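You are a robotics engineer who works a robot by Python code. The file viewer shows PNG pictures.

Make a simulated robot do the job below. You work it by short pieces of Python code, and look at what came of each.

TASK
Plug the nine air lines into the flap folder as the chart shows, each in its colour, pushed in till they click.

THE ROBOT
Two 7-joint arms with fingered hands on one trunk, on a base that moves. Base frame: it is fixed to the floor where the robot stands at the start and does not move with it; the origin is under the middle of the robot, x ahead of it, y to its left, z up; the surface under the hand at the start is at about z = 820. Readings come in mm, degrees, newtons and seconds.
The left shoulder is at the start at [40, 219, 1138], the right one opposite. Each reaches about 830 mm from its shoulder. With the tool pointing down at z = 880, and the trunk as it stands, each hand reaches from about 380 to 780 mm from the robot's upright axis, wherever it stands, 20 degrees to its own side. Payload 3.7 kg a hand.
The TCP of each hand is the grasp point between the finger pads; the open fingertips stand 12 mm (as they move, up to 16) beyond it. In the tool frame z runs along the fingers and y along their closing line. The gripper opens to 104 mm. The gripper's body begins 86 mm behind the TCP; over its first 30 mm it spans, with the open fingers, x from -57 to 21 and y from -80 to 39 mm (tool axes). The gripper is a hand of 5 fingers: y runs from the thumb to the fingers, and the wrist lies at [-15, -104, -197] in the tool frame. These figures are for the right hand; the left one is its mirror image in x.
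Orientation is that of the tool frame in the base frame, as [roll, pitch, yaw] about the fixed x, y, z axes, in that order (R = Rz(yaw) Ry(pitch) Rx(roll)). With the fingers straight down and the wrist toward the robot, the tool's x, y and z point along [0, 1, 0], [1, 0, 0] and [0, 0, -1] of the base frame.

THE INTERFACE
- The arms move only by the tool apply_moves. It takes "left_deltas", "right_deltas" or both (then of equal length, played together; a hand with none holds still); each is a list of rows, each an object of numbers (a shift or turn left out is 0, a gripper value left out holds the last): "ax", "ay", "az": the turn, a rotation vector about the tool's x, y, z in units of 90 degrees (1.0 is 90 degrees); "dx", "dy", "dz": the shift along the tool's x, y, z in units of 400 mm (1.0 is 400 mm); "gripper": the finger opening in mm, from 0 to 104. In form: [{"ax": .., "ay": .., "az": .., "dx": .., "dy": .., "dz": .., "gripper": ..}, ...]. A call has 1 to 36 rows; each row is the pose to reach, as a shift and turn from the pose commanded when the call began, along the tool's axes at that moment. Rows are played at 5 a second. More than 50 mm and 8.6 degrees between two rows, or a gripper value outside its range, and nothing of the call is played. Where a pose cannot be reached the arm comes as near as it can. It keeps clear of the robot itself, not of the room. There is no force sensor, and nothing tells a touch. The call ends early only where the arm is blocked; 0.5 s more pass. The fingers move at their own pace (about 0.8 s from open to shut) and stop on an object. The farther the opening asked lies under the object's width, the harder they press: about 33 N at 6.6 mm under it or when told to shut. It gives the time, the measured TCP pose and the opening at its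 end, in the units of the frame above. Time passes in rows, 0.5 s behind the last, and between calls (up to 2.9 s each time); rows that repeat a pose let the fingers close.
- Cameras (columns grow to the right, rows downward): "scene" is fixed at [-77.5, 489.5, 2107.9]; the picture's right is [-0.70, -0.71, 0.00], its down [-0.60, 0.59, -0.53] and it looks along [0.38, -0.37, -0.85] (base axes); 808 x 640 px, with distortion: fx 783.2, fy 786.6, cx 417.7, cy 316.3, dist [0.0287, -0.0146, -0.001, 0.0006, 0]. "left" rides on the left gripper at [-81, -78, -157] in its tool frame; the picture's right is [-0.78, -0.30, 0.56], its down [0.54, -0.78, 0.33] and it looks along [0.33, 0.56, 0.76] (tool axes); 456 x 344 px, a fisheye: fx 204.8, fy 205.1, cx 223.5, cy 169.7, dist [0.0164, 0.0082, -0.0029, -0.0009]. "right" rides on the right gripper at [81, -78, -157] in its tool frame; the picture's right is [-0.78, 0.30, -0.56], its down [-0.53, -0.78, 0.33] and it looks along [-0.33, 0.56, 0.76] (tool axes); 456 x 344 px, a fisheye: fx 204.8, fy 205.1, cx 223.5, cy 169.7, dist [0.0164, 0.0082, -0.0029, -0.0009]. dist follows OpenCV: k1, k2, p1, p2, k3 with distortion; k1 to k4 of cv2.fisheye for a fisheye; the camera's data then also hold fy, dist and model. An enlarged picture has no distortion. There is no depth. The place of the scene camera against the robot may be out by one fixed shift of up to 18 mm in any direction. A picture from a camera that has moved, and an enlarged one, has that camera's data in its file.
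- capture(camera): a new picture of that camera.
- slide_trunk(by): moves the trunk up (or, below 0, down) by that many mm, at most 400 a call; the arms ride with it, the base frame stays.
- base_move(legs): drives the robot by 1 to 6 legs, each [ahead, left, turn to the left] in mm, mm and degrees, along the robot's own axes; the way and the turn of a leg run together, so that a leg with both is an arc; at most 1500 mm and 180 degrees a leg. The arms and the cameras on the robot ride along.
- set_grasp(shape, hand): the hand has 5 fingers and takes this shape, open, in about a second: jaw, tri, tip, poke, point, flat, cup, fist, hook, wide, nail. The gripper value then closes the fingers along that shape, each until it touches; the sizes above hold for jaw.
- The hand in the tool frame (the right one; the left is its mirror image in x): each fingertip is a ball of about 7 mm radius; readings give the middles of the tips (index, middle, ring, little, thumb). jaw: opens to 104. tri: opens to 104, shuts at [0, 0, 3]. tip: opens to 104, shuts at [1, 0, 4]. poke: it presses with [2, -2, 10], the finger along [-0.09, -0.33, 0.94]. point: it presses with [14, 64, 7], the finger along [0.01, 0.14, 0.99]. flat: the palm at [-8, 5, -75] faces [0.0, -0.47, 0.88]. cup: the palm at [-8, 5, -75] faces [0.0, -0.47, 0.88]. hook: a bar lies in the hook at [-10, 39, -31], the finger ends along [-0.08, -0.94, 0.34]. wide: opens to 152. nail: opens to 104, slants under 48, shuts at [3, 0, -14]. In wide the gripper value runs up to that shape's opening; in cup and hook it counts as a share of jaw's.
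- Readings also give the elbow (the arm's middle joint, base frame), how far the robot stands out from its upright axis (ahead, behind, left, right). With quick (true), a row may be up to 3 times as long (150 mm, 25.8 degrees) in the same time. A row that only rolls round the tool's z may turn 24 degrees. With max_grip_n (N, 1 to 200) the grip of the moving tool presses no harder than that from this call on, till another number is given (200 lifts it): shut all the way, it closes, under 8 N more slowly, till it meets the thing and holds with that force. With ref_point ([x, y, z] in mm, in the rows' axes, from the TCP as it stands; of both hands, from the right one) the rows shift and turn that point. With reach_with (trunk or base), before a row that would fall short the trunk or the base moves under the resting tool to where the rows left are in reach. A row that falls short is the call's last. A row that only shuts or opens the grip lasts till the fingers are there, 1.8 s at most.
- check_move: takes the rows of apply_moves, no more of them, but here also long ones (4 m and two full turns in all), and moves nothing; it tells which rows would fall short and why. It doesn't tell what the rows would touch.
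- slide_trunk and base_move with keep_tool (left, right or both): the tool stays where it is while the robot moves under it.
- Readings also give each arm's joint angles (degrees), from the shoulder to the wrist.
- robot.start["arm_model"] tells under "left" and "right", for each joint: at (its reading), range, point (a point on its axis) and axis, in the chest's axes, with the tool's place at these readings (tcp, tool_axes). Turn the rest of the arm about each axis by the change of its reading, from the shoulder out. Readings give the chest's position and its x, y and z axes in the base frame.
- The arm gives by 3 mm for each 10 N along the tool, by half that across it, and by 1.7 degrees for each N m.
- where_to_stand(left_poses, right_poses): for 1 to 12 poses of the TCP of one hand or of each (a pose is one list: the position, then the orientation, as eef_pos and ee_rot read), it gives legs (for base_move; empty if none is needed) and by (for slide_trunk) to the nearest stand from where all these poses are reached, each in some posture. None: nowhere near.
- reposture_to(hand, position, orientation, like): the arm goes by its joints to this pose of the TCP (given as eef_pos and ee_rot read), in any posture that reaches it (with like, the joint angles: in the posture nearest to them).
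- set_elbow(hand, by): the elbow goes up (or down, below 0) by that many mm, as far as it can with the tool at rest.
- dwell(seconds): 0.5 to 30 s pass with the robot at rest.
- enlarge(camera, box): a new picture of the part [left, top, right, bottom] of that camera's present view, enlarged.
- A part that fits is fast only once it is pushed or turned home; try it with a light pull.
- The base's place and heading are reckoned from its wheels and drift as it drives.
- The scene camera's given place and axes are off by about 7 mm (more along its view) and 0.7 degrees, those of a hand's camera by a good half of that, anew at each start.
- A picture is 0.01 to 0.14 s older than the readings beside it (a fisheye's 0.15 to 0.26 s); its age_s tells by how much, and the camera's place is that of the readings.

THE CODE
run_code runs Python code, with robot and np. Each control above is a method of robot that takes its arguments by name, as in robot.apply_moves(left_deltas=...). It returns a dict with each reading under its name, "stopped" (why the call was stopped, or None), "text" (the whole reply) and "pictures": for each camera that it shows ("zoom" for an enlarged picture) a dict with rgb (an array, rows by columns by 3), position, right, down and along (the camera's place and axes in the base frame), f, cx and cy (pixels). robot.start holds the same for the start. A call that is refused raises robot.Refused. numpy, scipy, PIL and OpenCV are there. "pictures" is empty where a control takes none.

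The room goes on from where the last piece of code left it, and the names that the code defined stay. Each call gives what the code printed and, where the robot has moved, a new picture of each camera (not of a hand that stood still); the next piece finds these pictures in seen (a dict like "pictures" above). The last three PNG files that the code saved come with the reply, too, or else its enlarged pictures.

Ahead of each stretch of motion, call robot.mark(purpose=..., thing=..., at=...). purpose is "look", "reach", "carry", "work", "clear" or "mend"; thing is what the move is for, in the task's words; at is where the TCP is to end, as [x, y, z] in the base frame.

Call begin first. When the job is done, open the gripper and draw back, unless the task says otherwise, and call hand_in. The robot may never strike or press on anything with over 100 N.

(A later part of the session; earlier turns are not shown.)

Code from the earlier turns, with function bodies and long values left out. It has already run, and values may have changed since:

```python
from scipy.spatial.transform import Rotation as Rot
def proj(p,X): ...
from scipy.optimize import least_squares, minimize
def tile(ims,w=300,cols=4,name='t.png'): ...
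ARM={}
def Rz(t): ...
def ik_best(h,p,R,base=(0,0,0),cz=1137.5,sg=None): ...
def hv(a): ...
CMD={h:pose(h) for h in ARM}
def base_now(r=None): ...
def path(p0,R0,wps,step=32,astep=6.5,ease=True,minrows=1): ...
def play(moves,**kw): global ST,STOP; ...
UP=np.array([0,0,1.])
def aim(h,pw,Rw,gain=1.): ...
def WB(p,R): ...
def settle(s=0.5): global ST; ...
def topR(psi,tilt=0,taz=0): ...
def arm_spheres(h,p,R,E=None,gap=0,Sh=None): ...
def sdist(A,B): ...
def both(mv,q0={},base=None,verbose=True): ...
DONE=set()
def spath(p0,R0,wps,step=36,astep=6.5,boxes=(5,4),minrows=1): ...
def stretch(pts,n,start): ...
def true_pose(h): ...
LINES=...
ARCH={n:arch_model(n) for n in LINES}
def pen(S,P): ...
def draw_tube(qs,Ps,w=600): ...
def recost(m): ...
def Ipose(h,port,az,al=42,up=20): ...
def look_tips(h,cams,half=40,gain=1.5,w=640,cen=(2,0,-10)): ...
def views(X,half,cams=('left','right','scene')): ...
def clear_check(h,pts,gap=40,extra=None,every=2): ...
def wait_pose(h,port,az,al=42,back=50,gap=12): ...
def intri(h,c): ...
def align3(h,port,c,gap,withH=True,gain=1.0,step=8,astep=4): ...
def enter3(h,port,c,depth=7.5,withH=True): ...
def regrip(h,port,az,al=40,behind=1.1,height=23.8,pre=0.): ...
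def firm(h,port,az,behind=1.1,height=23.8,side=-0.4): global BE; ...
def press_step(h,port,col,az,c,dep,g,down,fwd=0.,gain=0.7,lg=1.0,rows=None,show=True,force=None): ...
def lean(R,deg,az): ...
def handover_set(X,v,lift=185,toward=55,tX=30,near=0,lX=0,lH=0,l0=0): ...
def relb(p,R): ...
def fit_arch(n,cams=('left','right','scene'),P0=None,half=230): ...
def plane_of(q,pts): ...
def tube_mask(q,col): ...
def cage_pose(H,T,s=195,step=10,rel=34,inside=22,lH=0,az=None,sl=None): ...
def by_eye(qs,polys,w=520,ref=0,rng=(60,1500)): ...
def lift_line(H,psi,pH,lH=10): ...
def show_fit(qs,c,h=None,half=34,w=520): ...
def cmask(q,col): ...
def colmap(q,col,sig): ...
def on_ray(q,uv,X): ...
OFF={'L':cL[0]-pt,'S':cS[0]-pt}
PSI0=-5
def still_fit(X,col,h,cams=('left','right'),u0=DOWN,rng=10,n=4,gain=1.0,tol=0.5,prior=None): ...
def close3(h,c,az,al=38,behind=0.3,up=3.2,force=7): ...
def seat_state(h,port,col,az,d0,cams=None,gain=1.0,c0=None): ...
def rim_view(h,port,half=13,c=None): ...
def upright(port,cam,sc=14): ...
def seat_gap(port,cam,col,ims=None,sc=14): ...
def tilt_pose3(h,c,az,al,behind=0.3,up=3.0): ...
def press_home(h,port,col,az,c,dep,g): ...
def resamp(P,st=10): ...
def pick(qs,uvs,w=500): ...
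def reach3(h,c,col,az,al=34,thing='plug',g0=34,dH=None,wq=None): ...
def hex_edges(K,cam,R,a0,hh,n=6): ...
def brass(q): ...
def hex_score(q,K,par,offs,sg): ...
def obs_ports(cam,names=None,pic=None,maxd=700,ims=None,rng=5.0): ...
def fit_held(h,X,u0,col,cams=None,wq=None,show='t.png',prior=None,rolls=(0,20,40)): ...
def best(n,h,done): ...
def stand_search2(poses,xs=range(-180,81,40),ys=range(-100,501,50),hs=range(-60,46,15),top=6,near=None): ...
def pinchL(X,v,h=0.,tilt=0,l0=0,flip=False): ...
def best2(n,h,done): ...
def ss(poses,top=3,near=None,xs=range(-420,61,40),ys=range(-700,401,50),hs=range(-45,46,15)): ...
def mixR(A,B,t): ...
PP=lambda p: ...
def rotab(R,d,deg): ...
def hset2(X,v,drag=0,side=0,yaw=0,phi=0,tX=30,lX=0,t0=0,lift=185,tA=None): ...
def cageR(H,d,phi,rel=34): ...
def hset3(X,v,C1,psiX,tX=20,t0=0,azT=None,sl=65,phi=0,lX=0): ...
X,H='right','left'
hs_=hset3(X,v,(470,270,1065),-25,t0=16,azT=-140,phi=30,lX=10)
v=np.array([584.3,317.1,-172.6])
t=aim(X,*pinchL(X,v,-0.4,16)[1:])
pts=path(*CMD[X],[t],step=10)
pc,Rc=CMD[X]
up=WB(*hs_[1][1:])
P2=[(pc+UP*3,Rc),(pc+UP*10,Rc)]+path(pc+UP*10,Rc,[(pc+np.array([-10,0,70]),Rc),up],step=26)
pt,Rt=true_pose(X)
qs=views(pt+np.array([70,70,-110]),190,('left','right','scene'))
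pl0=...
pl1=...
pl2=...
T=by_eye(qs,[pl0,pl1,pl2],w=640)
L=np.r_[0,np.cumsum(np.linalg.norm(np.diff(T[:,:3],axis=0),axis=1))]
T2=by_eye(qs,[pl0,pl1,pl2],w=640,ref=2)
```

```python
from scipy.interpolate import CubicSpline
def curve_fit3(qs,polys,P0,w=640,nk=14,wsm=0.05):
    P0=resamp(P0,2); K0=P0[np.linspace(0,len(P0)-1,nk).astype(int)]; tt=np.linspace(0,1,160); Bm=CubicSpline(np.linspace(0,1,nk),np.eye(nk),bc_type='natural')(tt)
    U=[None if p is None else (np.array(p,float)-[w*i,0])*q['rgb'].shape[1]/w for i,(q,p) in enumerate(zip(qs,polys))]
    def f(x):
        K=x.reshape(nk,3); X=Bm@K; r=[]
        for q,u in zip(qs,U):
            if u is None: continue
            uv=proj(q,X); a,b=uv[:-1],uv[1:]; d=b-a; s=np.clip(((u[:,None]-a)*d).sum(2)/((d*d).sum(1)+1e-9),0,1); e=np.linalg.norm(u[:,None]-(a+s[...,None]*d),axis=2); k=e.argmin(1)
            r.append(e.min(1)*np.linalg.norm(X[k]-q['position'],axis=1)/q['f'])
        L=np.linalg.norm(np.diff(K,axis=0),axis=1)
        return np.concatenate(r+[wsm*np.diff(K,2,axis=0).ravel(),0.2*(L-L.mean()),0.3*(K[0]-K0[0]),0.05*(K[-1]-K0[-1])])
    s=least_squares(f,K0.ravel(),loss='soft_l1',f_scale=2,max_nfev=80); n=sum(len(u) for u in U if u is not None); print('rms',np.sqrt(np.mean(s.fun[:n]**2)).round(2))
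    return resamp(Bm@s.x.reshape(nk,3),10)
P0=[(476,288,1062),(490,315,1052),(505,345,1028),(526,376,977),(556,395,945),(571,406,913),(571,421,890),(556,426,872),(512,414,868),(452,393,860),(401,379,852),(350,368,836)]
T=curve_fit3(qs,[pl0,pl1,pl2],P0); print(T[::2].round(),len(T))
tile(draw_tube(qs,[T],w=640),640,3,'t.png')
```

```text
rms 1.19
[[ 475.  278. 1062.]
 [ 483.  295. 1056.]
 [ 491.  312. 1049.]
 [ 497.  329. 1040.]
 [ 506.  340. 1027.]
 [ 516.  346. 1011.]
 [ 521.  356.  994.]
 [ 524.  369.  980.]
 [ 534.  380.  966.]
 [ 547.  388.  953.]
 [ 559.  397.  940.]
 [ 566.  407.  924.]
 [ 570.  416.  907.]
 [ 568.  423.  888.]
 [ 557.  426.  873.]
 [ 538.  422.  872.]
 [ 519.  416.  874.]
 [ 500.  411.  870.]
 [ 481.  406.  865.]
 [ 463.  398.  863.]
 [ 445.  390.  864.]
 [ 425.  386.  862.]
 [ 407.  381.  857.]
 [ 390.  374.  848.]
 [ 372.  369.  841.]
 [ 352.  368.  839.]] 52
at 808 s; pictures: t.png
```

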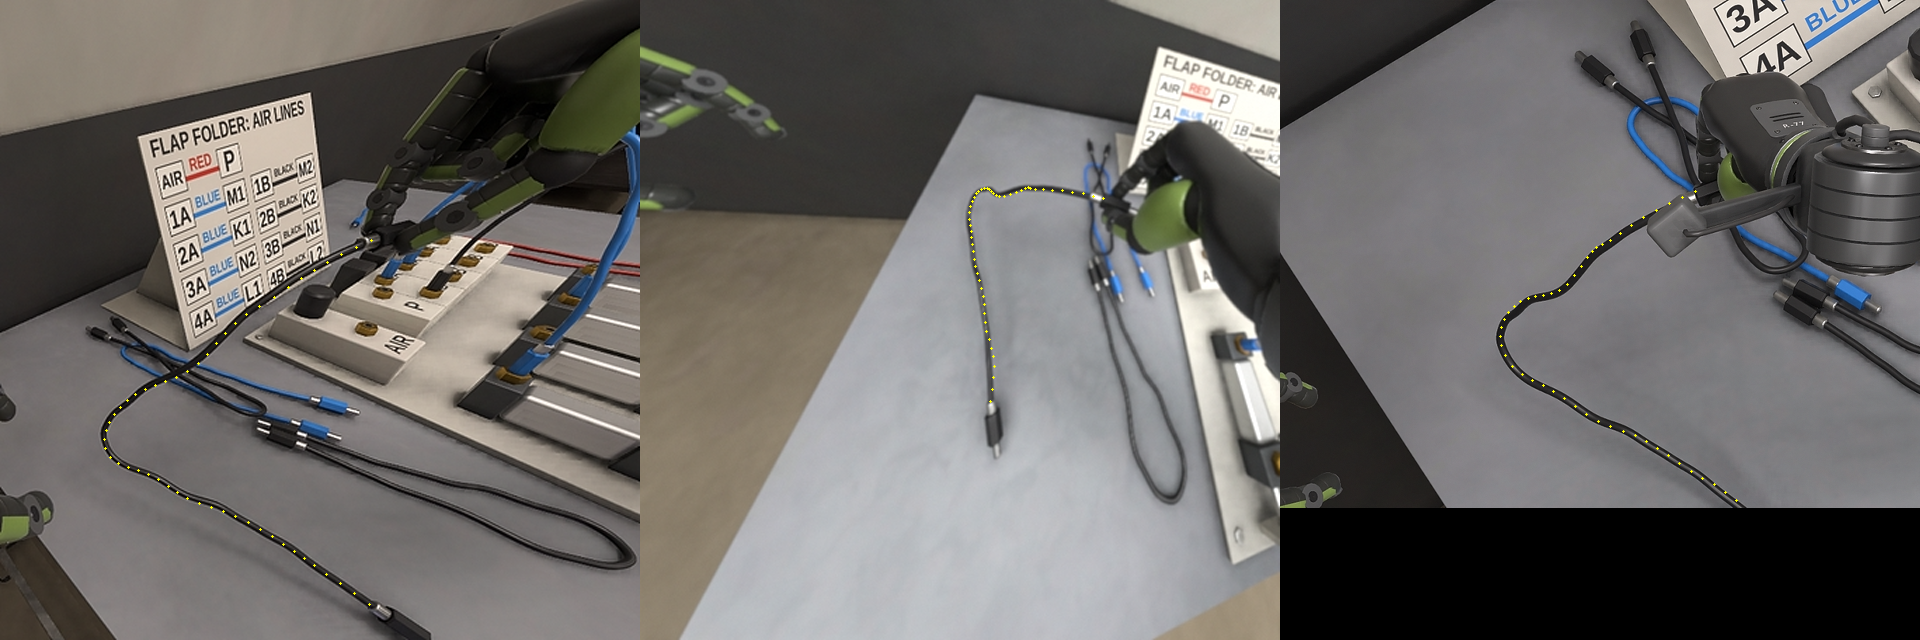

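```python
def cage2(H,T,s=200,phi=0,inside=22,rel=34):
    k=s/10; i=int(k); Xp=T[i]+(T[i+1]-T[i])*(k-i); d=T[i-5]-T[i+3]; d/=np.linalg.norm(d); R=cageR(H,d,phi,rel)
    return Xp+R[:,2]*(inside-4),R
for phi in (-10,0,15,30):
    p,R=cage2(H,T,200,phi); t=aim(H,p,R); P_=path(*CMD[H],[(t[0]-t[1][:,2]*60,t[1]),t],step=24)
    print(phi,p.round(),R[:,2].round(2)); both({H:P_}); print(((T[12:30:2]-p)@R).round().tolist())
```

```text
-10 [554. 396. 922.] [-0.25 -0.03 -0.97]
left 13 rows; min margin -99 end -99 jump 14 q [85, -1, -47, 30, 81, -68, -9] elbow [ 243.  703. 1112.]
  arms gap 107 at row 8 spheres [25, 24] end 112
[[-65.0, 5.0, -60.0], [-52.0, -2.0, -47.0], [-35.0, -4.0, -37.0], [-17.0, -1.0, -28.0], [0.0, 0.0, -18.0], [15.0, -2.0, -5.0], [27.0, -6.0, 11.0], [34.0, -10.0, 29.0], [30.0, -17.0, 46.0]]
0 [556. 394. 922.] [-0.16 -0.14 -0.98]
left 12 rows; min margin -99 end -99 jump 15 q [87, -4, -53, 25, 83, -65, -12] elbow [ 241.  681. 1122.]
  arms gap 104 at row 7 spheres [25, 24] end 112
[[-66.0, 5.0, -60.0], [-51.0, -2.0, -48.0], [-35.0, -4.0, -37.0], [-17.0, -2.0, -28.0], [-0.0, -0.0, -18.0], [15.0, -2.0, -5.0], [27.0, -7.0, 10.0], [35.0, -14.0, 27.0], [32.0, -23.0, 43.0]]
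15 [559. 392. 922.] [-0.   -0.29 -0.96]
left 11 rows; min margin 18 end 18 jump 6 q [78, -5, -64, 36, 77, -49, -3] elbow [ 236.  678. 1069.]
  arms gap 103 at row 7 spheres [25, 24] end 111
[[-66.0, 4.0, -59.0], [-51.0, -3.0, -48.0], [-34.0, -5.0, -38.0], [-17.0, -2.0, -29.0], [0.0, 0.0, -18.0], [16.0, -3.0, -6.0], [29.0, -9.0, 8.0], [37.0, -18.0, 23.0], [36.0, -31.0, 37.0]]
30 [562. 390. 923.] [ 0.18 -0.4  -0.9 ]
left 11 rows; min margin 26 end 26 jump 4 q [71, 3, -66, 56, 55, -38, 27] elbow [ 229.  722. 1032.]
  arms gap 108 at row 10 spheres [24, 6] end 108
[[-67.0, 3.0, -58.0], [-51.0, -4.0, -49.0], [-33.0, -5.0, -39.0], [-17.0, -2.0, -29.0], [-0.0, -0.0, -18.0], [16.0, -3.0, -7.0], [30.0, -10.0, 6.0], [40.0, -21.0, 19.0], [41.0, -37.0, 30.0]]
at 808 s; pictures: none, as the robot has not moved
```

```python
p,R=cage2(H,T,200,24); t=aim(H,p,R); P_=path(*CMD[H],[(t[0]-t[1][:,2]*60,t[1]),t],step=22); n=len(P_)
robot.mark(purpose='reach',thing='black tube',at=t[0].tolist())
play({H:(P_,[44]*(n-2)+[36,32])}); settle(0.5)
look_tips(H,('left','right','scene'),half=50,gain=1.4,w=600,cen=(0,0,-12))
pt,Rt=true_pose(H); print(((T[16:25]-pt)@Rt).round(1).tolist())
```

```text
t 811.0 stopped None
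left [557.7 390.  920.7] err [0.9 0.5 0.4] [ 0.  -0.1  0.1] gap 30.4 tips [-0.5, 23.8, 3.8] [-0.7, -23.6, 3.2] q [72, 1, -61, 51, 61, -44, 14] elbow [228.8, 707.0, 1037.7] cz 1126.7
[[-32.2, -5.2, -38.9], [-23.7, -3.6, -33.8], [-15.3, -1.7, -28.7], [-7.0, -0.2, -23.4], [1.4, 0.2, -18.0], [9.6, -0.5, -12.3], [17.4, -2.4, -6.3], [24.5, -5.2, 0.0], [30.9, -9.0, 6.7]]
at 812 s; pictures: scene, left, t.png
```

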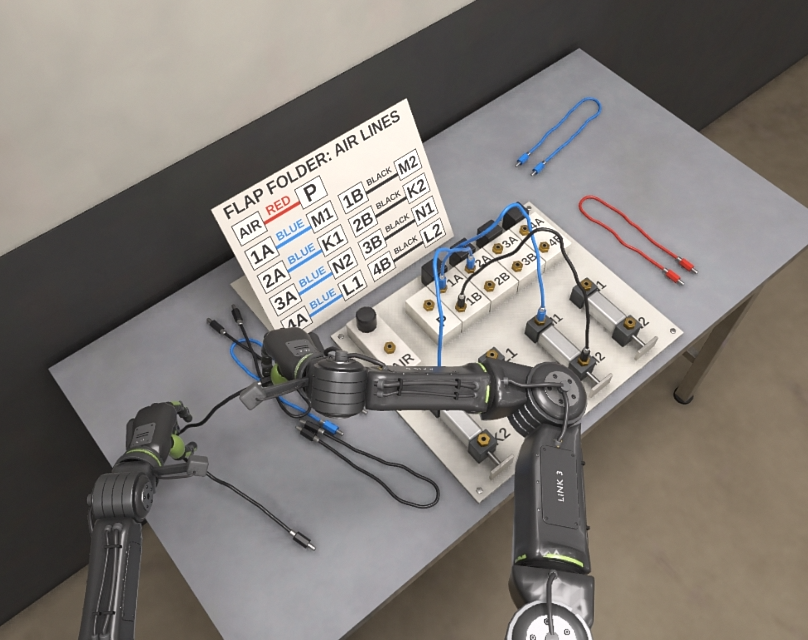

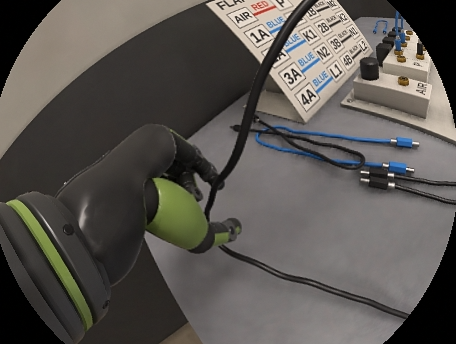

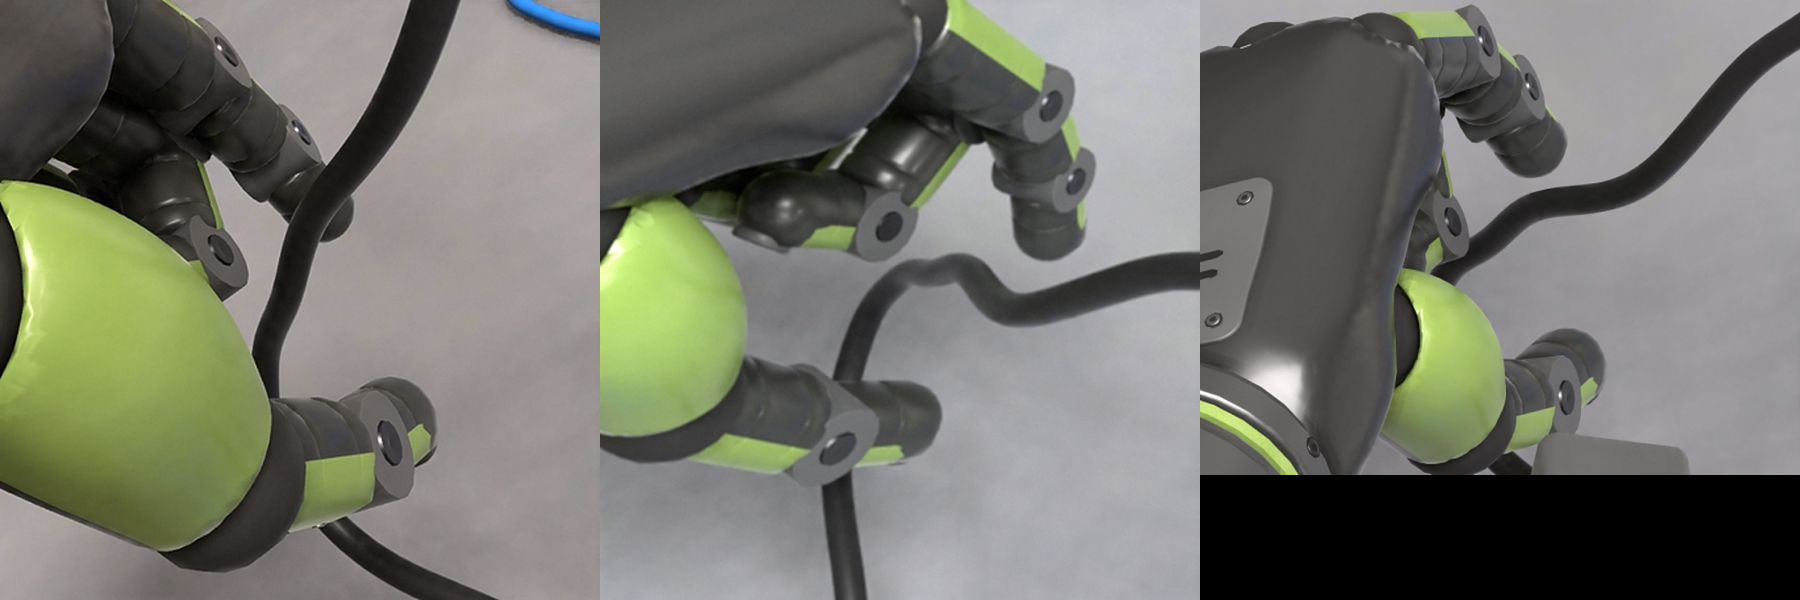

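```python
play({H:([CMD[H]],0)},max_grip_n=200)
look_tips(H,('left','right','scene'),half=40,gain=1.4,w=500,cen=(0,0,-12))
def HL(port,psi,dz=310,lH=10,off=(0,0,0),H='left'):
    sg=1 if H=='right' else -1
    return (H,PP(port)+UP*dz+np.array(off),lean(topR(psi,8,psi-sg*90),lH,psi+180))
for az in (235,250,265):
  for psi in (-75,-50):
    print(az,psi); ps=[Ipose('right','2B',az,36),('right',)+wait_pose('right','2B',az,34,70),HL('2B',psi,off=(20,-25,0))]
    o=ss(ps,top=2,near=(-110,-200),xs=range(-260,41,50),ys=range(-550,-149,50),hs=range(-15,46,15))
    print('   arms',round(sdist(arm_spheres(*ps[0],None,14),arm_spheres(*ps[2],None,0))[0]))
```

```text
t 813.1 stopped None
left [557.7 390.1 920.4] err [0.9 0.6 0.1] [0.1 0.  0.3] gap 0.0 tips [-2.0, 3.1, 4.3] [-0.6, -8.4, 4.1] q [72, 1, -61, 51, 61, -44, 14] elbow [228.8, 707.0, 1037.7] cz 1126.7
235 -75
(-10, -200, -15) [42, 43, 43]
(-60, -200, 0) [42, 41, 40]
   arms 163
235 -50
(-60, -300, 0) [46, 43, 48]
(-60, -250, 0) [44, 41, 51]
   arms 164
250 -75
(-10, -250, 0) [37, 40, 40]
(-10, -300, 0) [39, 42, 37]
   arms 159
250 -50
(-60, -350, 15) [42, 44, 44]
(-60, -400, 15) [42, 48, 42]
   arms 159
265 -75
(-10, -300, 15) [33, 36, 34]
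(-10, -250, 15) [31, 32, 34]
   arms 157
265 -50
(-10, -400, 30) [40, 40, 37]
(-10, -450, 30) [40, 44, 37]
   arms 157
at 814 s; pictures: scene, left, t.png
```

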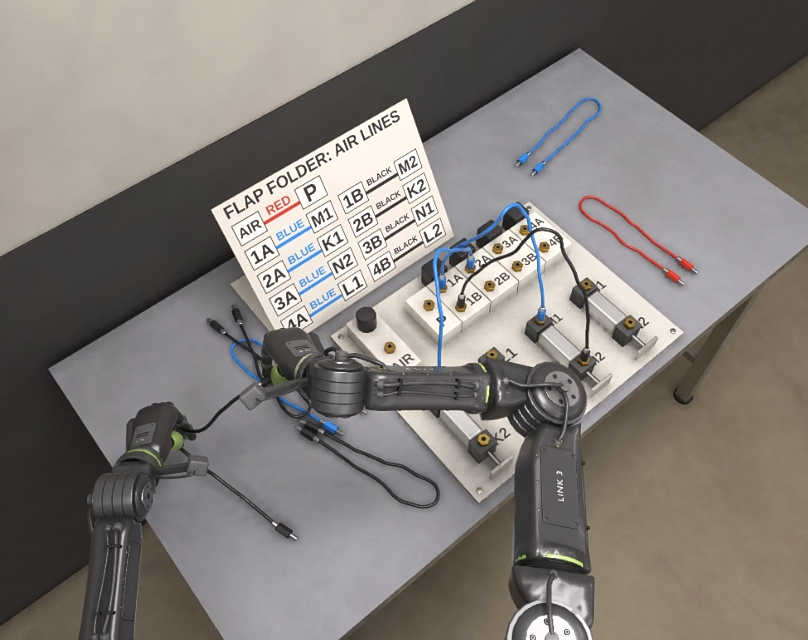

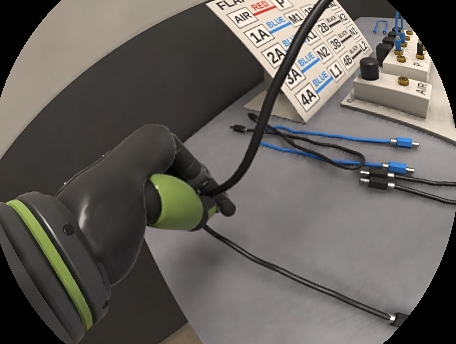

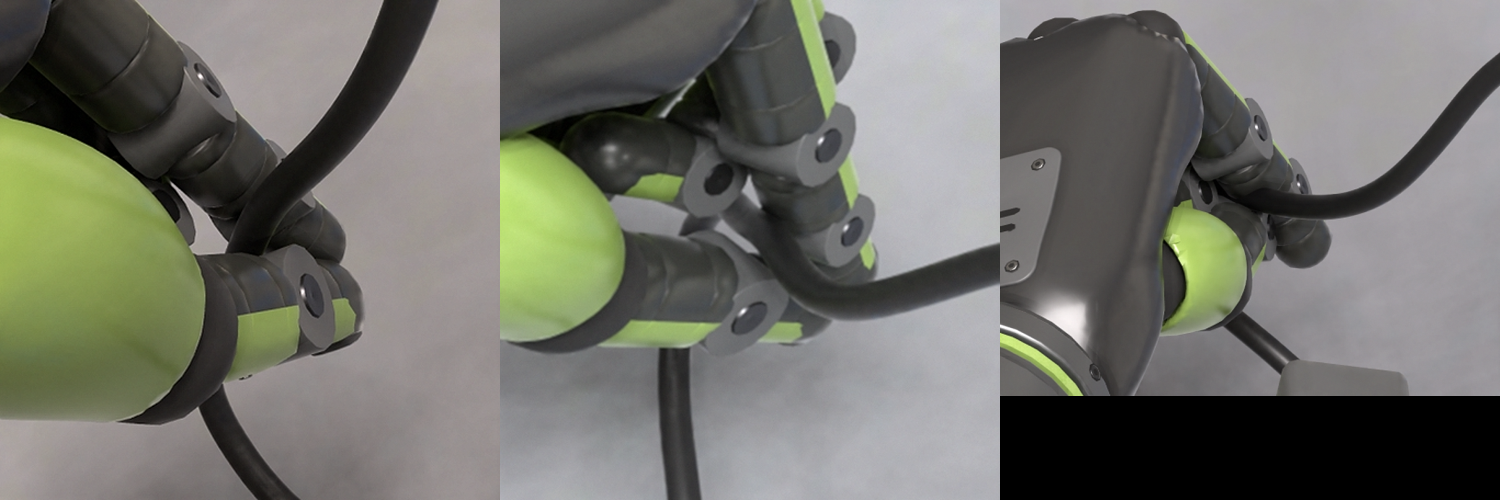

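```python
e_=lambda R:list(Rot.from_matrix(R).as_euler('xyz',degrees=True))
for z in (1450,1600,1750): print(z,robot.where_to_stand(left_poses=[[400,520,z]+e_(topR(-50))])['text'][:200].replace('\n',' '))
RC=lean(topR(-55,8,35),10,125)
for rel in ((430,20),(500,20),(540,0)):
    print(rel,[round(ik_best('left',np.array([rel[0],rel[1],z]),RC,(0,0,0),sg=-1)[0]) for z in (1160,1200,1250,1300,1350,1430)])
for st in [(-60,-330,5),(-60,-350,10),(-90,-350,5),(-60,-380,10)]:
    print(st,[[round(ik_best(h,p,R,st,sg=-1)[0]) for h,p,R in (Ipose('right','2B',az,36),('right',)+wait_pose('right','2B',az,34,70))] for az in (235,250)],[round(ik_best(*HL('2B',ps,off=(20,-25,0)),st,sg=-1)[0]) for ps in (-70,-55,-40)])
```

```text
1450 legs: [[150.0, -225.0, 0.0], [0.0, 0.0, -15.0]] by: 100.0
1600 legs: None by: None
1750 legs: None by: None
(430, 20) [38, 44, 46, 41, 36, 25]
(500, 20) [53, 49, 44, 40, 34, -99]
(540, 0) [50, 47, 43, 37, 16, -99]
(-60, -330, 5) [[49, 40], [37, 43]] [35, 44, 51]
(-60, -350, 10) [[51, 37], [40, 44]] [33, 42, 50]
(-90, -350, 5) [[43, 49], [33, 41]] [32, 41, 50]
(-60, -380, 10) [[48, 39], [40, 47]] [30, 40, 49]
at 818 s; pictures: scene
```

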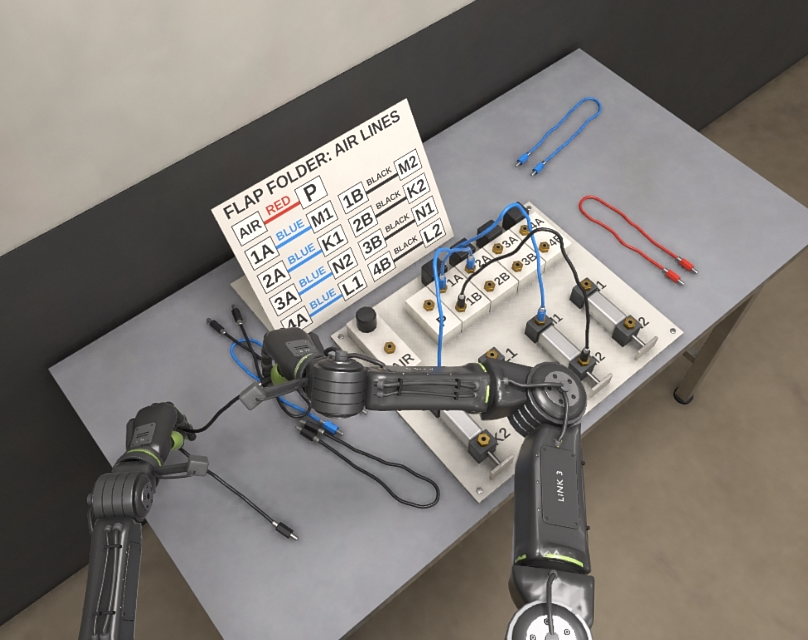

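```python
psi=-32; pH=np.array([535,400,1195.]); RH=lean(topR(psi,8,psi+90),10,psi+180); tH=WB(pH,RH)
pc,Rc=CMD[H]; PL=spath(pc,Rc,[(np.r_[pc[:2]+[-25,10],1030.],mixR(Rc,tH[1],0.3)),tH],step=28)
tX=WB(pH+105*hv(psi-105)-UP*138,lean(topR(-25,35,-115),10,155)); PR=stretch([CMD[X]]*4+spath(*CMD[X],[tX],step=8,astep=3),len(PL),CMD[X])
q1=both({H:PL,X:PR}); print([round(np.linalg.norm(a[0]-b[0])) for a,b in zip(PL,PR)],tX[0].round()); clear_check(X,PR)
```

```text
left 17 rows; min margin 12 end 12 jump 6 q [109, -11, -60, 25, 77, -70, 6] elbow [ 215.  645. 1236.]
right 17 rows; min margin 28 end 28 jump 2 q [81, 55, -67, 116, 47, -71, 97] elbow [ 132.   34. 1106.]
  arms gap 40 at row 8 spheres [25, 25] end 102
[210, 207, 201, 191, 178, 164, 149, 138, 131, 129, 135, 144, 155, 164, 169, 172, 173] [ 456.  329. 1057.]
right (tube, chart/knob, lowest): [(-177, 252, 1053), (-177, 252, 1053), (-176, 253, 1052), (-176, 254, 1051), (-176, 257, 1049), (-175, 261, 1046), (-174, 266, 1044), (-173, 269, 1042), (-173, 269, 1042)]
at 818 s; pictures: none, as the robot has not moved
```

```python
for psi,pH,tx in [(-40,(490,420,1195),35),(-45,(485,425,1195),45),(-35,(490,430,1195),45)]:
    pH=np.array(pH,float); RH=lean(topR(psi,8,psi+90),12,psi+180); tH=WB(pH,RH)
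    PL=spath(pc,Rc,[(np.r_[pc[:2]+[-25,25],1030.],mixR(Rc,tH[1],0.3)),tH],step=28)
    tX=WB(pH+112*hv(psi-98)-UP*138,lean(topR(-25,tx,-115),5,155)); PR=stretch([CMD[X]]*2+spath(*CMD[X],[tX],step=8,astep=3),len(PL),CMD[X])
    q1=both({H:PL,X:PR}); print([round(np.linalg.norm(a[0]-b[0])) for a,b in zip(PL,PR)],tX[0].round())
```

```text
left 18 rows; min margin 23 end 26 jump 3 q [101, 3, -55, 54, 76, -75, 12] elbow [ 235.  719. 1199.]
right 18 rows; min margin 20 end 20 jump 2 q [82, 56, -65, 124, 52, -78, 102] elbow [ 127.   29. 1108.]
  arms gap 63 at row 9 spheres [25, 25] end 101
[210, 208, 203, 196, 185, 174, 162, 151, 142, 139, 140, 145, 154, 162, 170, 174, 177, 178] [ 404.  346. 1057.]
left 18 rows; min margin 23 end 27 jump 3 q [101, 4, -56, 53, 82, -75, 6] elbow [ 234.  725. 1201.]
right 18 rows; min margin 14 end 14 jump 3 q [76, 60, -63, 130, 47, -69, 110] elbow [ 106.   15. 1094.]
  arms gap 80 at row 8 spheres [25, 24] end 136
[210, 208, 203, 195, 184, 172, 160, 149, 142, 138, 140, 146, 154, 163, 170, 174, 177, 178] [ 393.  358. 1057.]
left 18 rows; min margin 23 end 27 jump 3 q [101, 4, -56, 58, 72, -76, 19] elbow [ 235.  729. 1196.]
right 18 rows; min margin 18 end 18 jump 2 q [77, 60, -64, 126, 48, -66, 108] elbow [ 105.   15. 1097.]
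  arms gap 72 at row 8 spheres [25, 24] end 124
[210, 207, 203, 195, 184, 172, 159, 149, 141, 139, 140, 146, 154, 163, 170, 175, 177, 178] [ 411.  349. 1057.]
at 818 s; pictures: none, as the robot has not moved
```

```python
psi=-40; pH=np.array([490,420,1195.]); RH=lean(topR(psi,8,psi+90),12,psi+180); tH=WB(pH,RH)
PL=spath(pc,Rc,[(np.r_[pc[:2]+[-25,25],1030.],mixR(Rc,tH[1],0.3)),tH],step=28)
tX=WB(pH+112*hv(psi-98)-UP*138,lean(topR(-25,35,-115),5,155)); PR=stretch([CMD[X]]*2+spath(*CMD[X],[tX],step=8,astep=3),len(PL),CMD[X])
robot.mark(purpose='carry',thing='black line for 2B-K2',at=tH[0].tolist())
play({H:(PL,None),X:(PR,[None]*(len(PR)-1)+[40])}); settle(1.0)
qs=views(pH-UP*160,200,('left','right','scene')); tile([q['rgb'] for q in qs],640,3,'t.png')
```

```text
t 822.6 stopped None
left [ 489.3  422.3 1195.2] err [1.6 1.8 0.2] [ 0.1  0.1 -0. ] gap 0.0 tips [-4.0, -9.7, -2.2] [6.0, 6.7, -2.9] q [100, 3, -53, 54, 75, -76, 12] elbow [235.2, 719.8, 1196.9] cz 1127.1
right [ 403.5  345.7 1057.2] err [-1.   0.1  0.2] [-0.   0.  -0.1] gap 40.8 tips [0.7, 27.3, 3.9] [0.0, -27.9, 2.3] q [81, 55, -63, 124, 52, -80, 102] elbow [129.4, 28.1, 1102.8] cz 1127.1
at 825 s; pictures: scene, right, left, t.png
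```

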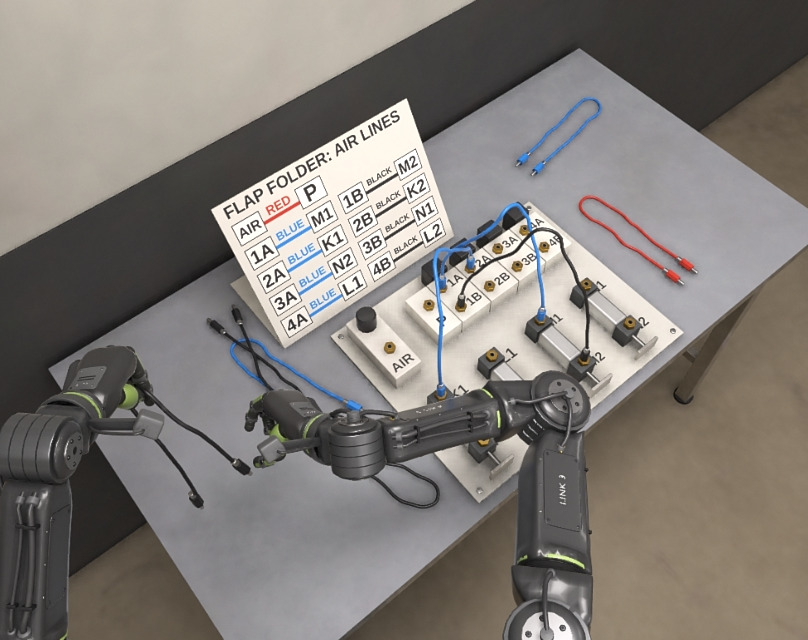

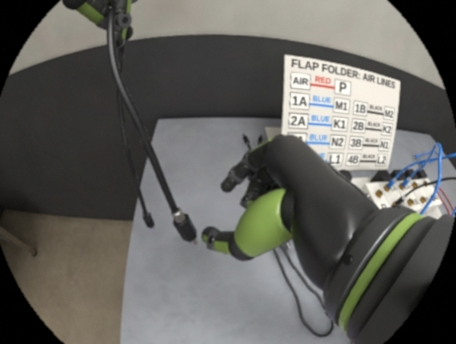

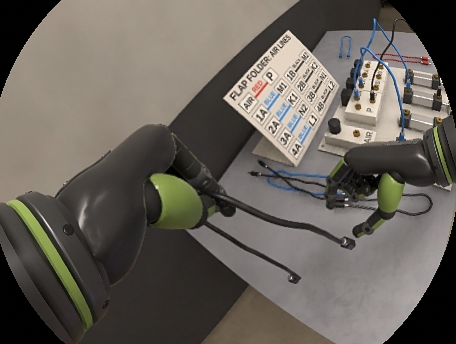

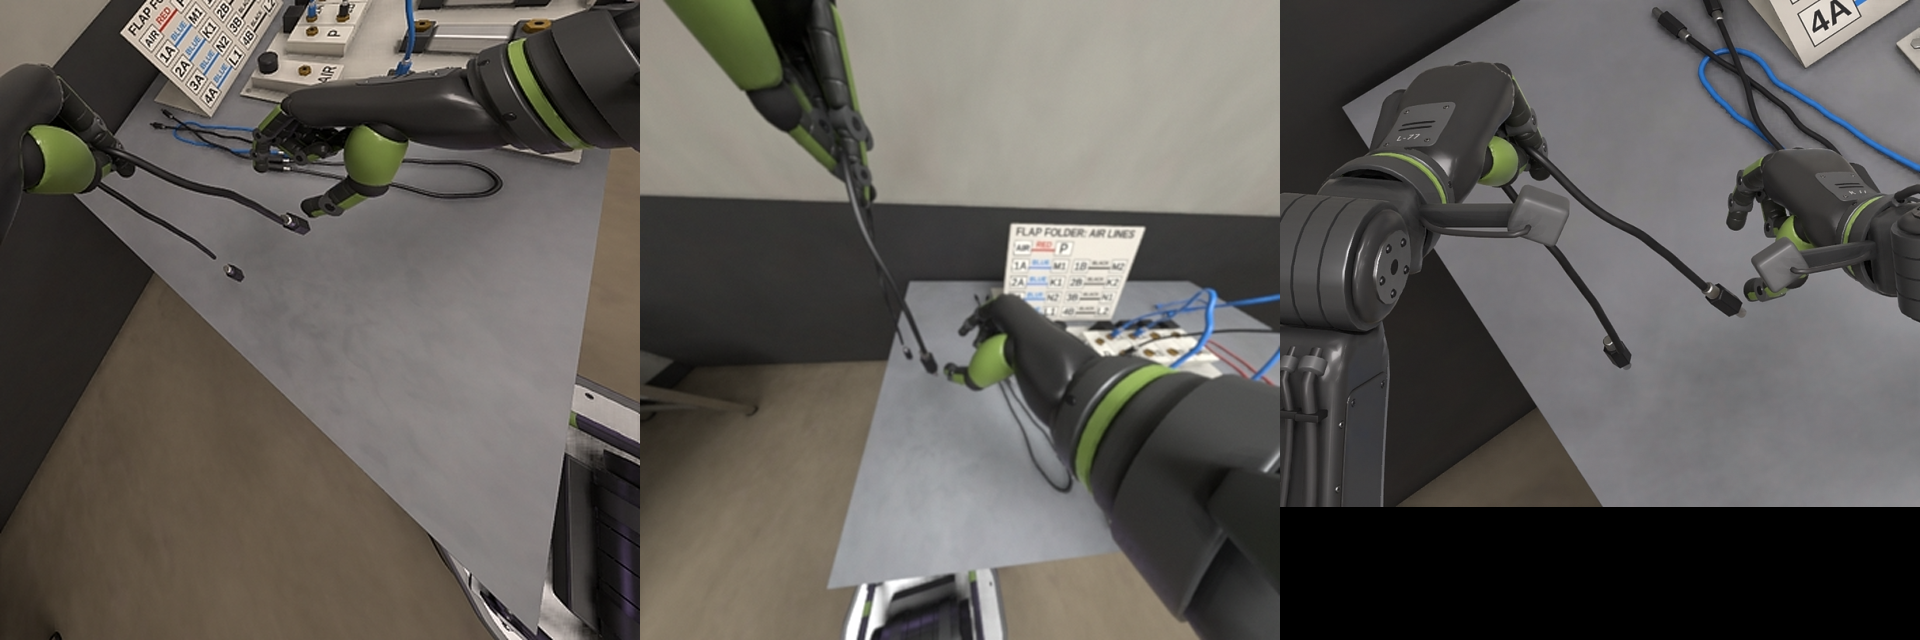

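```python
print(OFF,PSI0)
Cs=pick(qs,[(297,224),(928,364),(1725,302)],w=640); Cl=pick(qs,[(236,272),(907,352),(1618,354)],w=640)
cs=fit_held(X,Cs,(-0.2,-0.3,-0.9),'black',cams=('right','left','scene'),show='u.png')
cl=fit_held(X,Cl,(-0.1,-0.1,-0.95),'black',cams=('right','left','scene'))
pt,Rt=true_pose(H); RH0=Rt; PSI0=psi; OFF={'long':cl[0]-pt,'short':cs[0]-pt}; print(OFF)
```

```text
{'L': array([   2.49325381,   14.98318368, -272.37239228]), 'S': array([ -70.42410792,   77.21834128, -117.71753108])} -5
picked [ 384.9  381.3 1064.2] [0.7 1.7 2.3]
picked [439.9 441.6 985.9] [10.8 16.  12. ]
right pose fix [-0.41  0.18 -0.31  0.04  0.1  -0.04] sd [0.71 0.59 0.72 0.06 0.09 0.06] ports ['P', '2B'] rms 0.03
left pose fix [-0.27 -0.81  0.   -0.05 -0.02 -0.17] sd [0.65 0.54 0.63 0.06 0.06 0.05] ports ['AIR', 'P', 'L1'] rms 0.04
scene pose fix [-0.03 -0.03 -0.04  0.   -0.   -0.  ] sd [0.65 0.56 0.55 0.02 0.03 0.02] ports ['AIR', 'P', '2B', 'L1', '3A', '3B', '4A', '4B', 'N1', 'N2'] rms 0.03
C [ 387.3  379.2 1061.3] u [-0.249 -0.222 -0.943] flat az 32 scores/tip along view [(0.72, np.float64(0.0)), (0.72, np.float64(0.0)), (0.72, np.float64(-0.0)), (0.72, np.float64(-0.0)), (0.72, np.float64(-0.0)), (0.72, np.float64(0.0)), (0.72, np.float64(-0.0))]
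axis ahead of the grip -17.2, sideways -33.6, grip above centre -10.0, alpha 143.4 beta -12.1 | tips (up,fwd,side) [[-3.1, 16.8, 61.1], [12.8, 63.0, 27.3], [-14.3, 18.5, 7.0]]
C [445.4 446.6 984.7] u [-0.047 -0.018 -0.999] flat az 33 scores/tip along view [(0.29, np.float64(0.0)), (0.28, np.float64(0.1)), (0.28, np.float64(0.0)), (0.28, np.float64(0.2)), (0.28, np.float64(0.4)), (0.28, np.float64(-0.8)), (0.28, np.float64(-0.6))]
axis ahead of the grip -109.9, sideways -6.5, grip above centre 64.9, alpha 127.2 beta -6.8 | tips (up,fwd,side) [[69.2, 109.1, 33.9], [100.1, 147.2, 0.3], [63.5, 110.6, -21.0]]
{'long': array([ -43.68051428,   26.76550405, -212.68942084]), 'short': array([-101.80692118,  -40.69236291, -136.07539283])}
at 838 s; pictures: u.png, t.png
```

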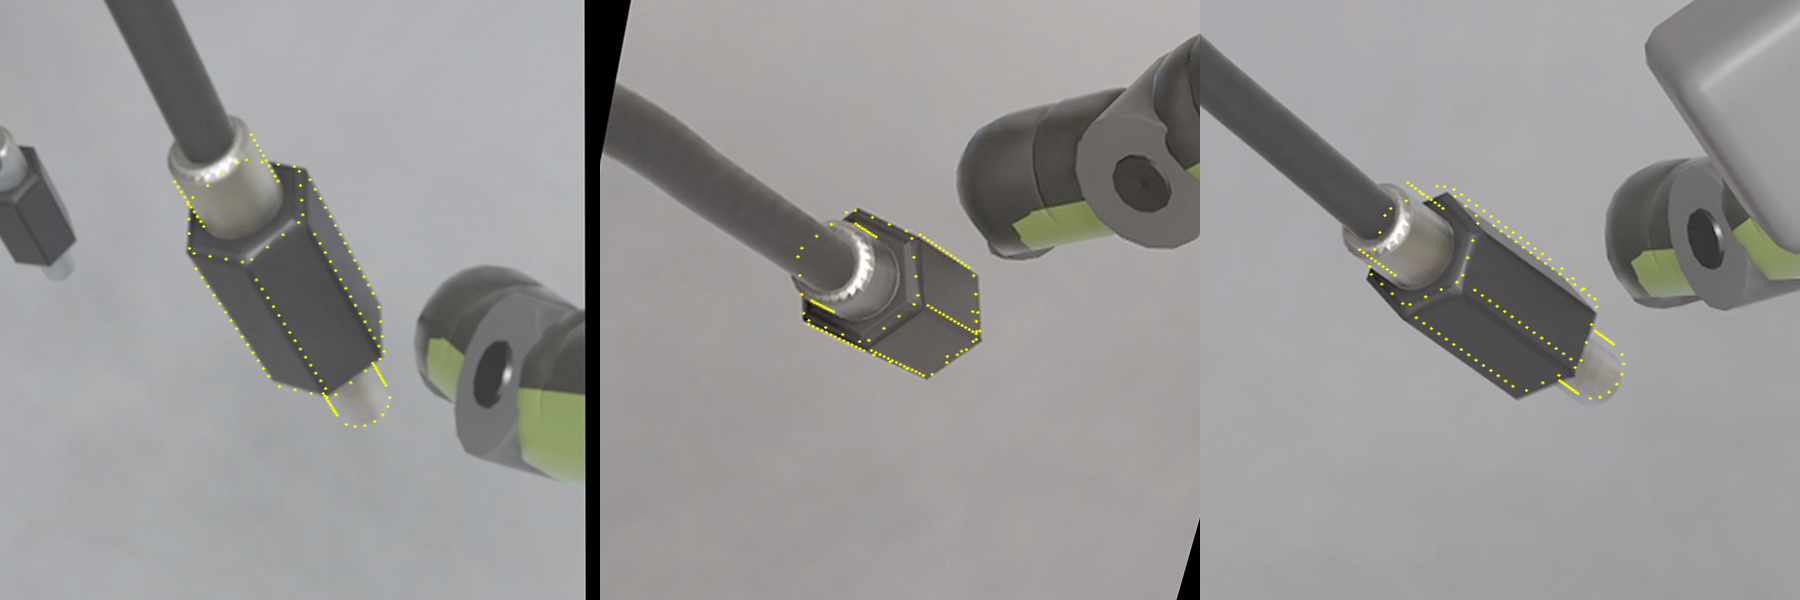

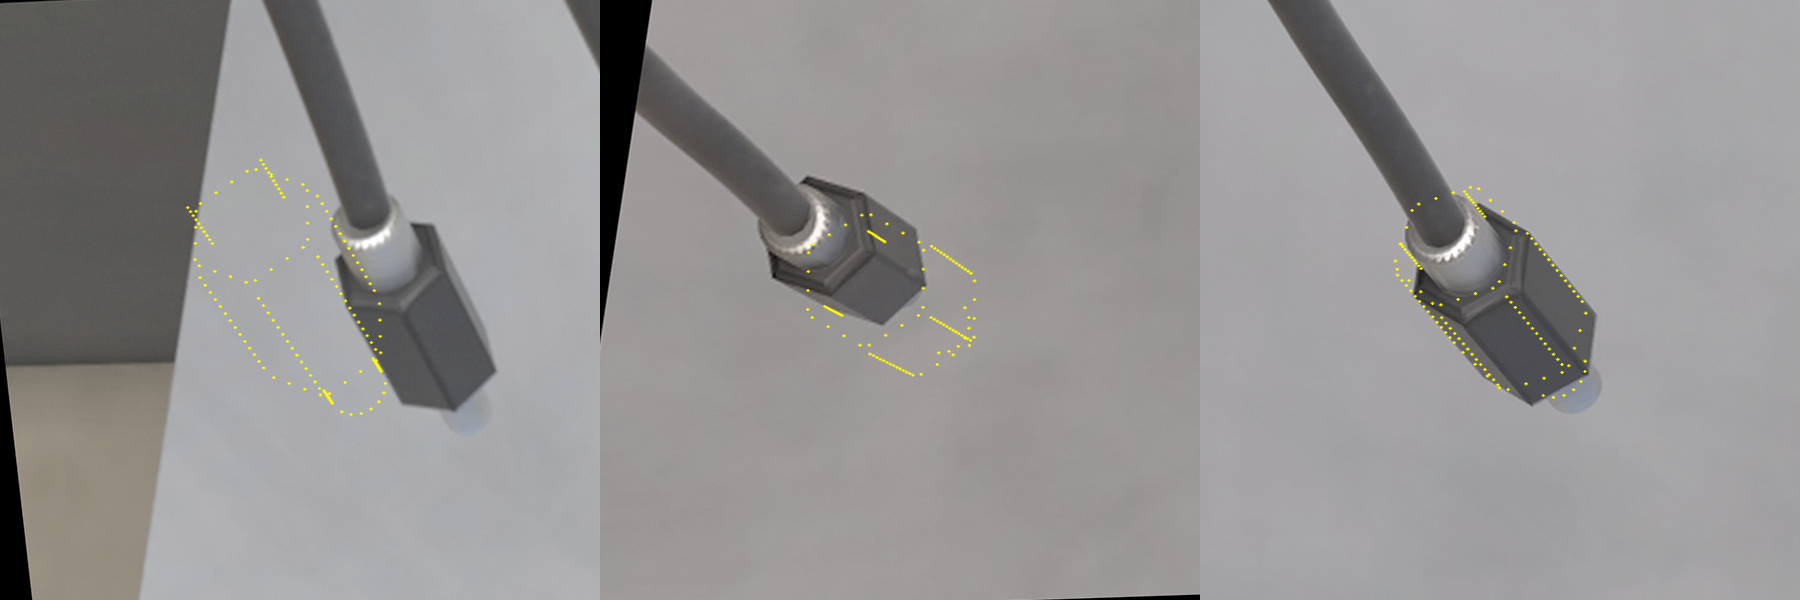

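```python
qs=views(np.array([465,430,930.]),60,('right','left','scene')); tile([q['rgb'] for q in qs],500,3,'t.png')
```

```text
at 838 s; pictures: t.png
```

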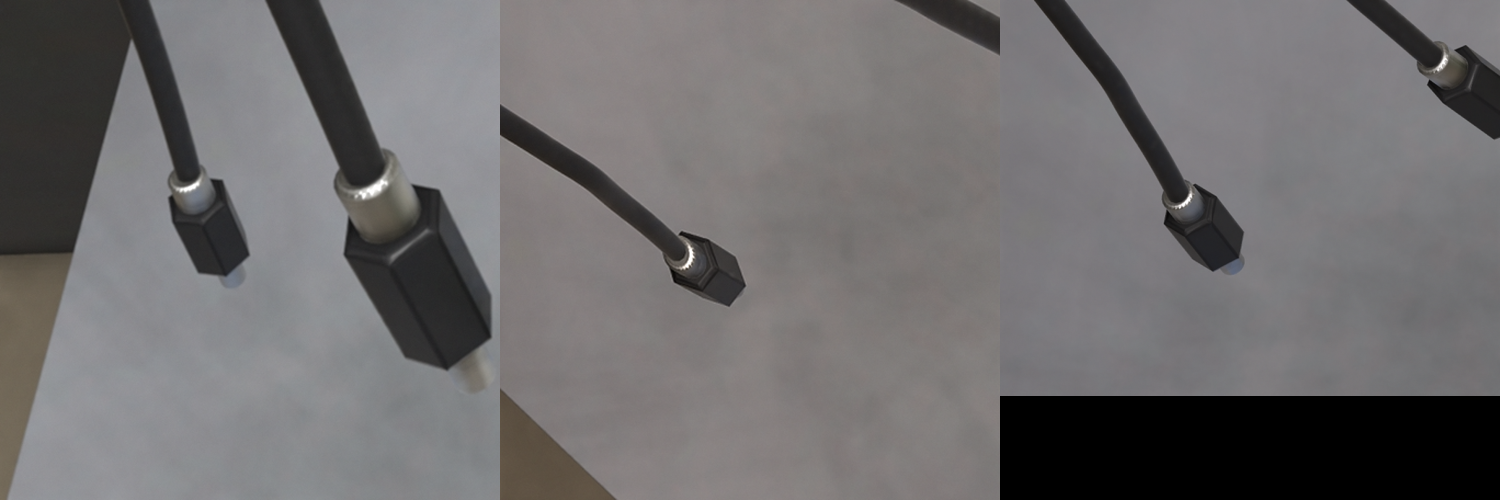

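```python
Cl=pick(qs,[(210,232),(710,272),(1205,232)],w=500)
cl=fit_held(X,Cl,(-0.1,-0.1,-0.95),'black',cams=('right','left','scene'))
OFF={'long':cl[0]-pt,'short':cs[0]-pt}; print(OFF)
def ride_check(via,rel,n=8):
    """rel: {h:(p,R)} in the robot's own frame"""
    b=base_now()[0]; AP=np.vstack([ARCH[m] for m in ARCH if LINES[m][0] in DONE])
    for g in via:
        o={}
        for t in np.linspace(0,1,n):
            bb=b+(np.array(g)-b)*t; Rb=Rz(np.radians(bb[2]))
            for h,(p,R) in rel.items():
                pw=np.r_[bb[:2],0]+Rb@p; Rw=Rb@R; m,Q,E=ik_best(h,pw,Rw,bb,sg=-1); S=arm_spheres(h,pw,Rw,E,30); o.setdefault(h,[]).append(round(-pen(S,AP).max()))
                if h==H and OFF:
                    a=np.arctan2(Rw[1,1],Rw[0,1])-np.arctan2(RH0[1,1],RH0[0,1])
                    for leg in OFF:
                        c_=pw+Rz(a)@OFF[leg]; Xs=np.vstack([c_-27*UP,c_+np.linspace(0,1,25)[:,None]*(pw-c_)]); o.setdefault(leg,[]).append(round(np.linalg.norm(Xs[:,None]-AP[None],axis=2).min()))
        print(g,o); b=np.array(g,float)
RC=lean(topR(-45,8,45),12,135)
rel={H:(np.array([450,-10,1235.]),RC),X:(np.array([490,-330,1185.]),lean(topR(20),20,200))}
ride_check([(-280,-40,0),(-280,-310,0),(-60,-350,5)],rel)
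print(round(sdist(*[arm_spheres(h,*rel[h],ik_best(h,*rel[h],sg=-1)[2],30) for h in ARM])[0]),[round(ik_best(h,*rel[h],sg=-1)[0]) for h in ARM])
```

```text
picked [462.8 444.9 937.6] [0.3 0.4 0.6]
C [463.9 444.7 939. ] u [-0.085 -0.018 -0.996] flat az 44 scores/tip along view [(0.83, np.float64(0.0)), (0.83, np.float64(-0.0)), (0.83, np.float64(0.1)), (0.83, np.float64(0.1)), (0.83, np.float64(0.0)), (0.83, np.float64(0.1)), (0.83, np.float64(0.4))]
axis ahead of the grip -119.6, sideways 15.9, grip above centre 107.3, alpha 128.1 beta -8.8 | tips (up,fwd,side) [[112.5, 118.9, 11.1], [141.5, 157.5, -23.5], [104.8, 120.4, -43.6]]
{'long': array([ -25.12639769,   24.84568461, -258.40533531]), 'short': array([-101.80692118,  -40.69236291, -136.07539283])}
(-280, -40, 0) {'left': [496, 427, 362, 304, 258, 232, 230, 223], 'long': [485, 410, 337, 269, 210, 170, 164, 183], 'short': [454, 389, 331, 285, 256, 245, 248, 214], 'right': [190, 137, 114, 122, 94, 79, 118, 184]}
(-280, -310, 0) {'left': [223, 203, 188, 179, 177, 182, 195, 209], 'long': [183, 147, 113, 82, 62, 61, 82, 112], 'short': [214, 195, 182, 175, 176, 184, 199, 220], 'right': [184, 215, 248, 283, 318, 353, 389, 425]}
(-60, -350, 5) {'left': [209, 191, 173, 158, 147, 141, 140, 143], 'long': [112, 100, 93, 94, 95, 84, 71, 66], 'short': [220, 203, 187, 171, 158, 148, 142, 141], 'right': [425, 420, 415, 409, 405, 404, 405, 410]}
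260 [49, 38]
at 838 s; pictures: t.png
```

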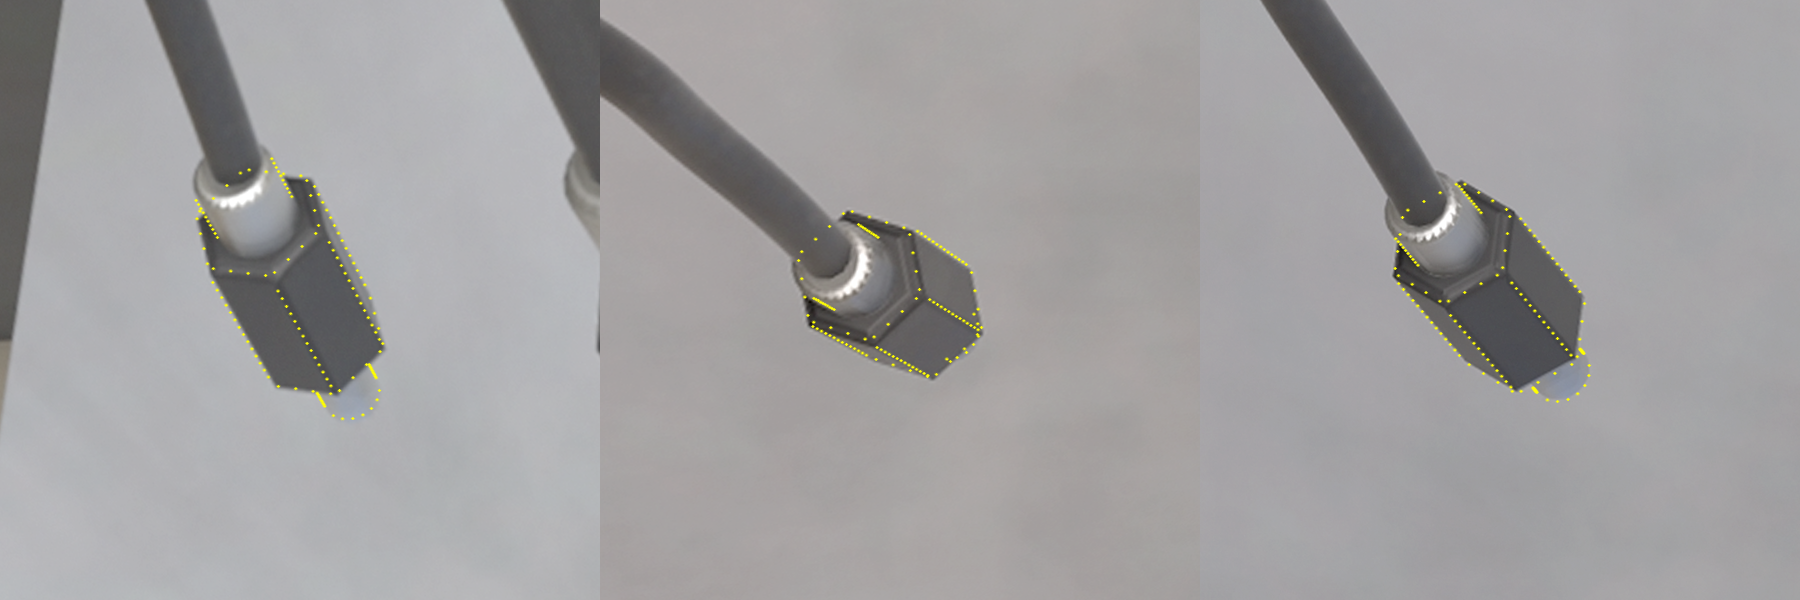

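```python
rel={H:(np.array([450,-10,1235.]),RC),X:(np.array([490,-290,1185.]),lean(topR(25),25,230))}
via=[(-315,-300,0),(-60,-350,5)]; ride_check(via,rel,n=12)
tH=relb(*rel[H]); tX=relb(*rel[X]); pc,Rc=CMD[X]
PR=path(pc,Rc,[(pc-Rc[:,2]*60+np.array([15,-20,0]),Rc),tX],step=30); PL=[CMD[H]]*2+spath(*CMD[H],[tH],step=22)
both({H:PL,X:PR}); clear_check(X,PR)
robot.mark(purpose='carry',thing='black line to port 2B',at=[450,-220,1200])
play({H:(PL,None),X:(PR,34)})
ST=robot.set_grasp(shape='tri',hand='right')
```

```text
(-315, -300, 0) {'left': [496, 430, 368, 310, 262, 227, 212, 220, 188, 178, 192, 224], 'long': [485, 414, 344, 277, 215, 165, 139, 151, 138, 82, 76, 127], 'short': [454, 391, 333, 284, 248, 231, 224, 207, 176, 174, 194, 235], 'right': [218, 166, 125, 113, 124, 83, 76, 115, 176, 244, 316, 388]}
(-60, -350, 5) {'left': [224, 212, 200, 186, 173, 161, 152, 145, 140, 138, 140, 143], 'long': [127, 112, 100, 92, 87, 87, 92, 92, 85, 75, 68, 66], 'short': [235, 222, 209, 197, 186, 174, 164, 155, 148, 143, 141, 141], 'right': [388, 382, 377, 373, 371, 368, 364, 362, 362, 363, 366, 370]}
left 17 rows; min margin 26 end 34 jump 5 q [106, 25, -57, 93, 91, -81, 31] elbow [ 203.  841. 1220.]
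right 12 rows; min margin 20 end 41 jump 11 q [80, 70, -39, 103, 96, -72, 13] elbow [  59.  -12. 1123.]
  arms gap 101 at row 0 spheres [24, 25] end 229
right (tube, chart/knob, lowest): [(-205, 297, 1071), (-212, 304, 1093), (-209, 317, 1080), (-211, 334, 1069), (-209, 339, 1058), (-212, 338, 1063)]
t 841.6 stopped None
left [ 339.   489.5 1234.2] err [ 0.5 -0.7 -0.8] [ 0.  -0.3  0.1] gap 0.0 tips [-4.0, -9.7, -2.2] [6.0, 6.7, -2.9] q [100, 21, -46, 94, 84, -90, 31] elbow [218.7, 818.2, 1191.5] cz 1125.8
right [ 381.5  209.7 1186.2] err [-0.9 -1.1  1.2] [ 0.4  0.2 -0.1] gap 33.2 tips [1.3, 24.1, 4.5] [0.6, -25.5, 3.1] q [87, 71, -47, 102, 98, -69, 13] elbow [48.4, -15.6, 1134.4] cz 1125.8
at 843 s; pictures: scene, right, left
```

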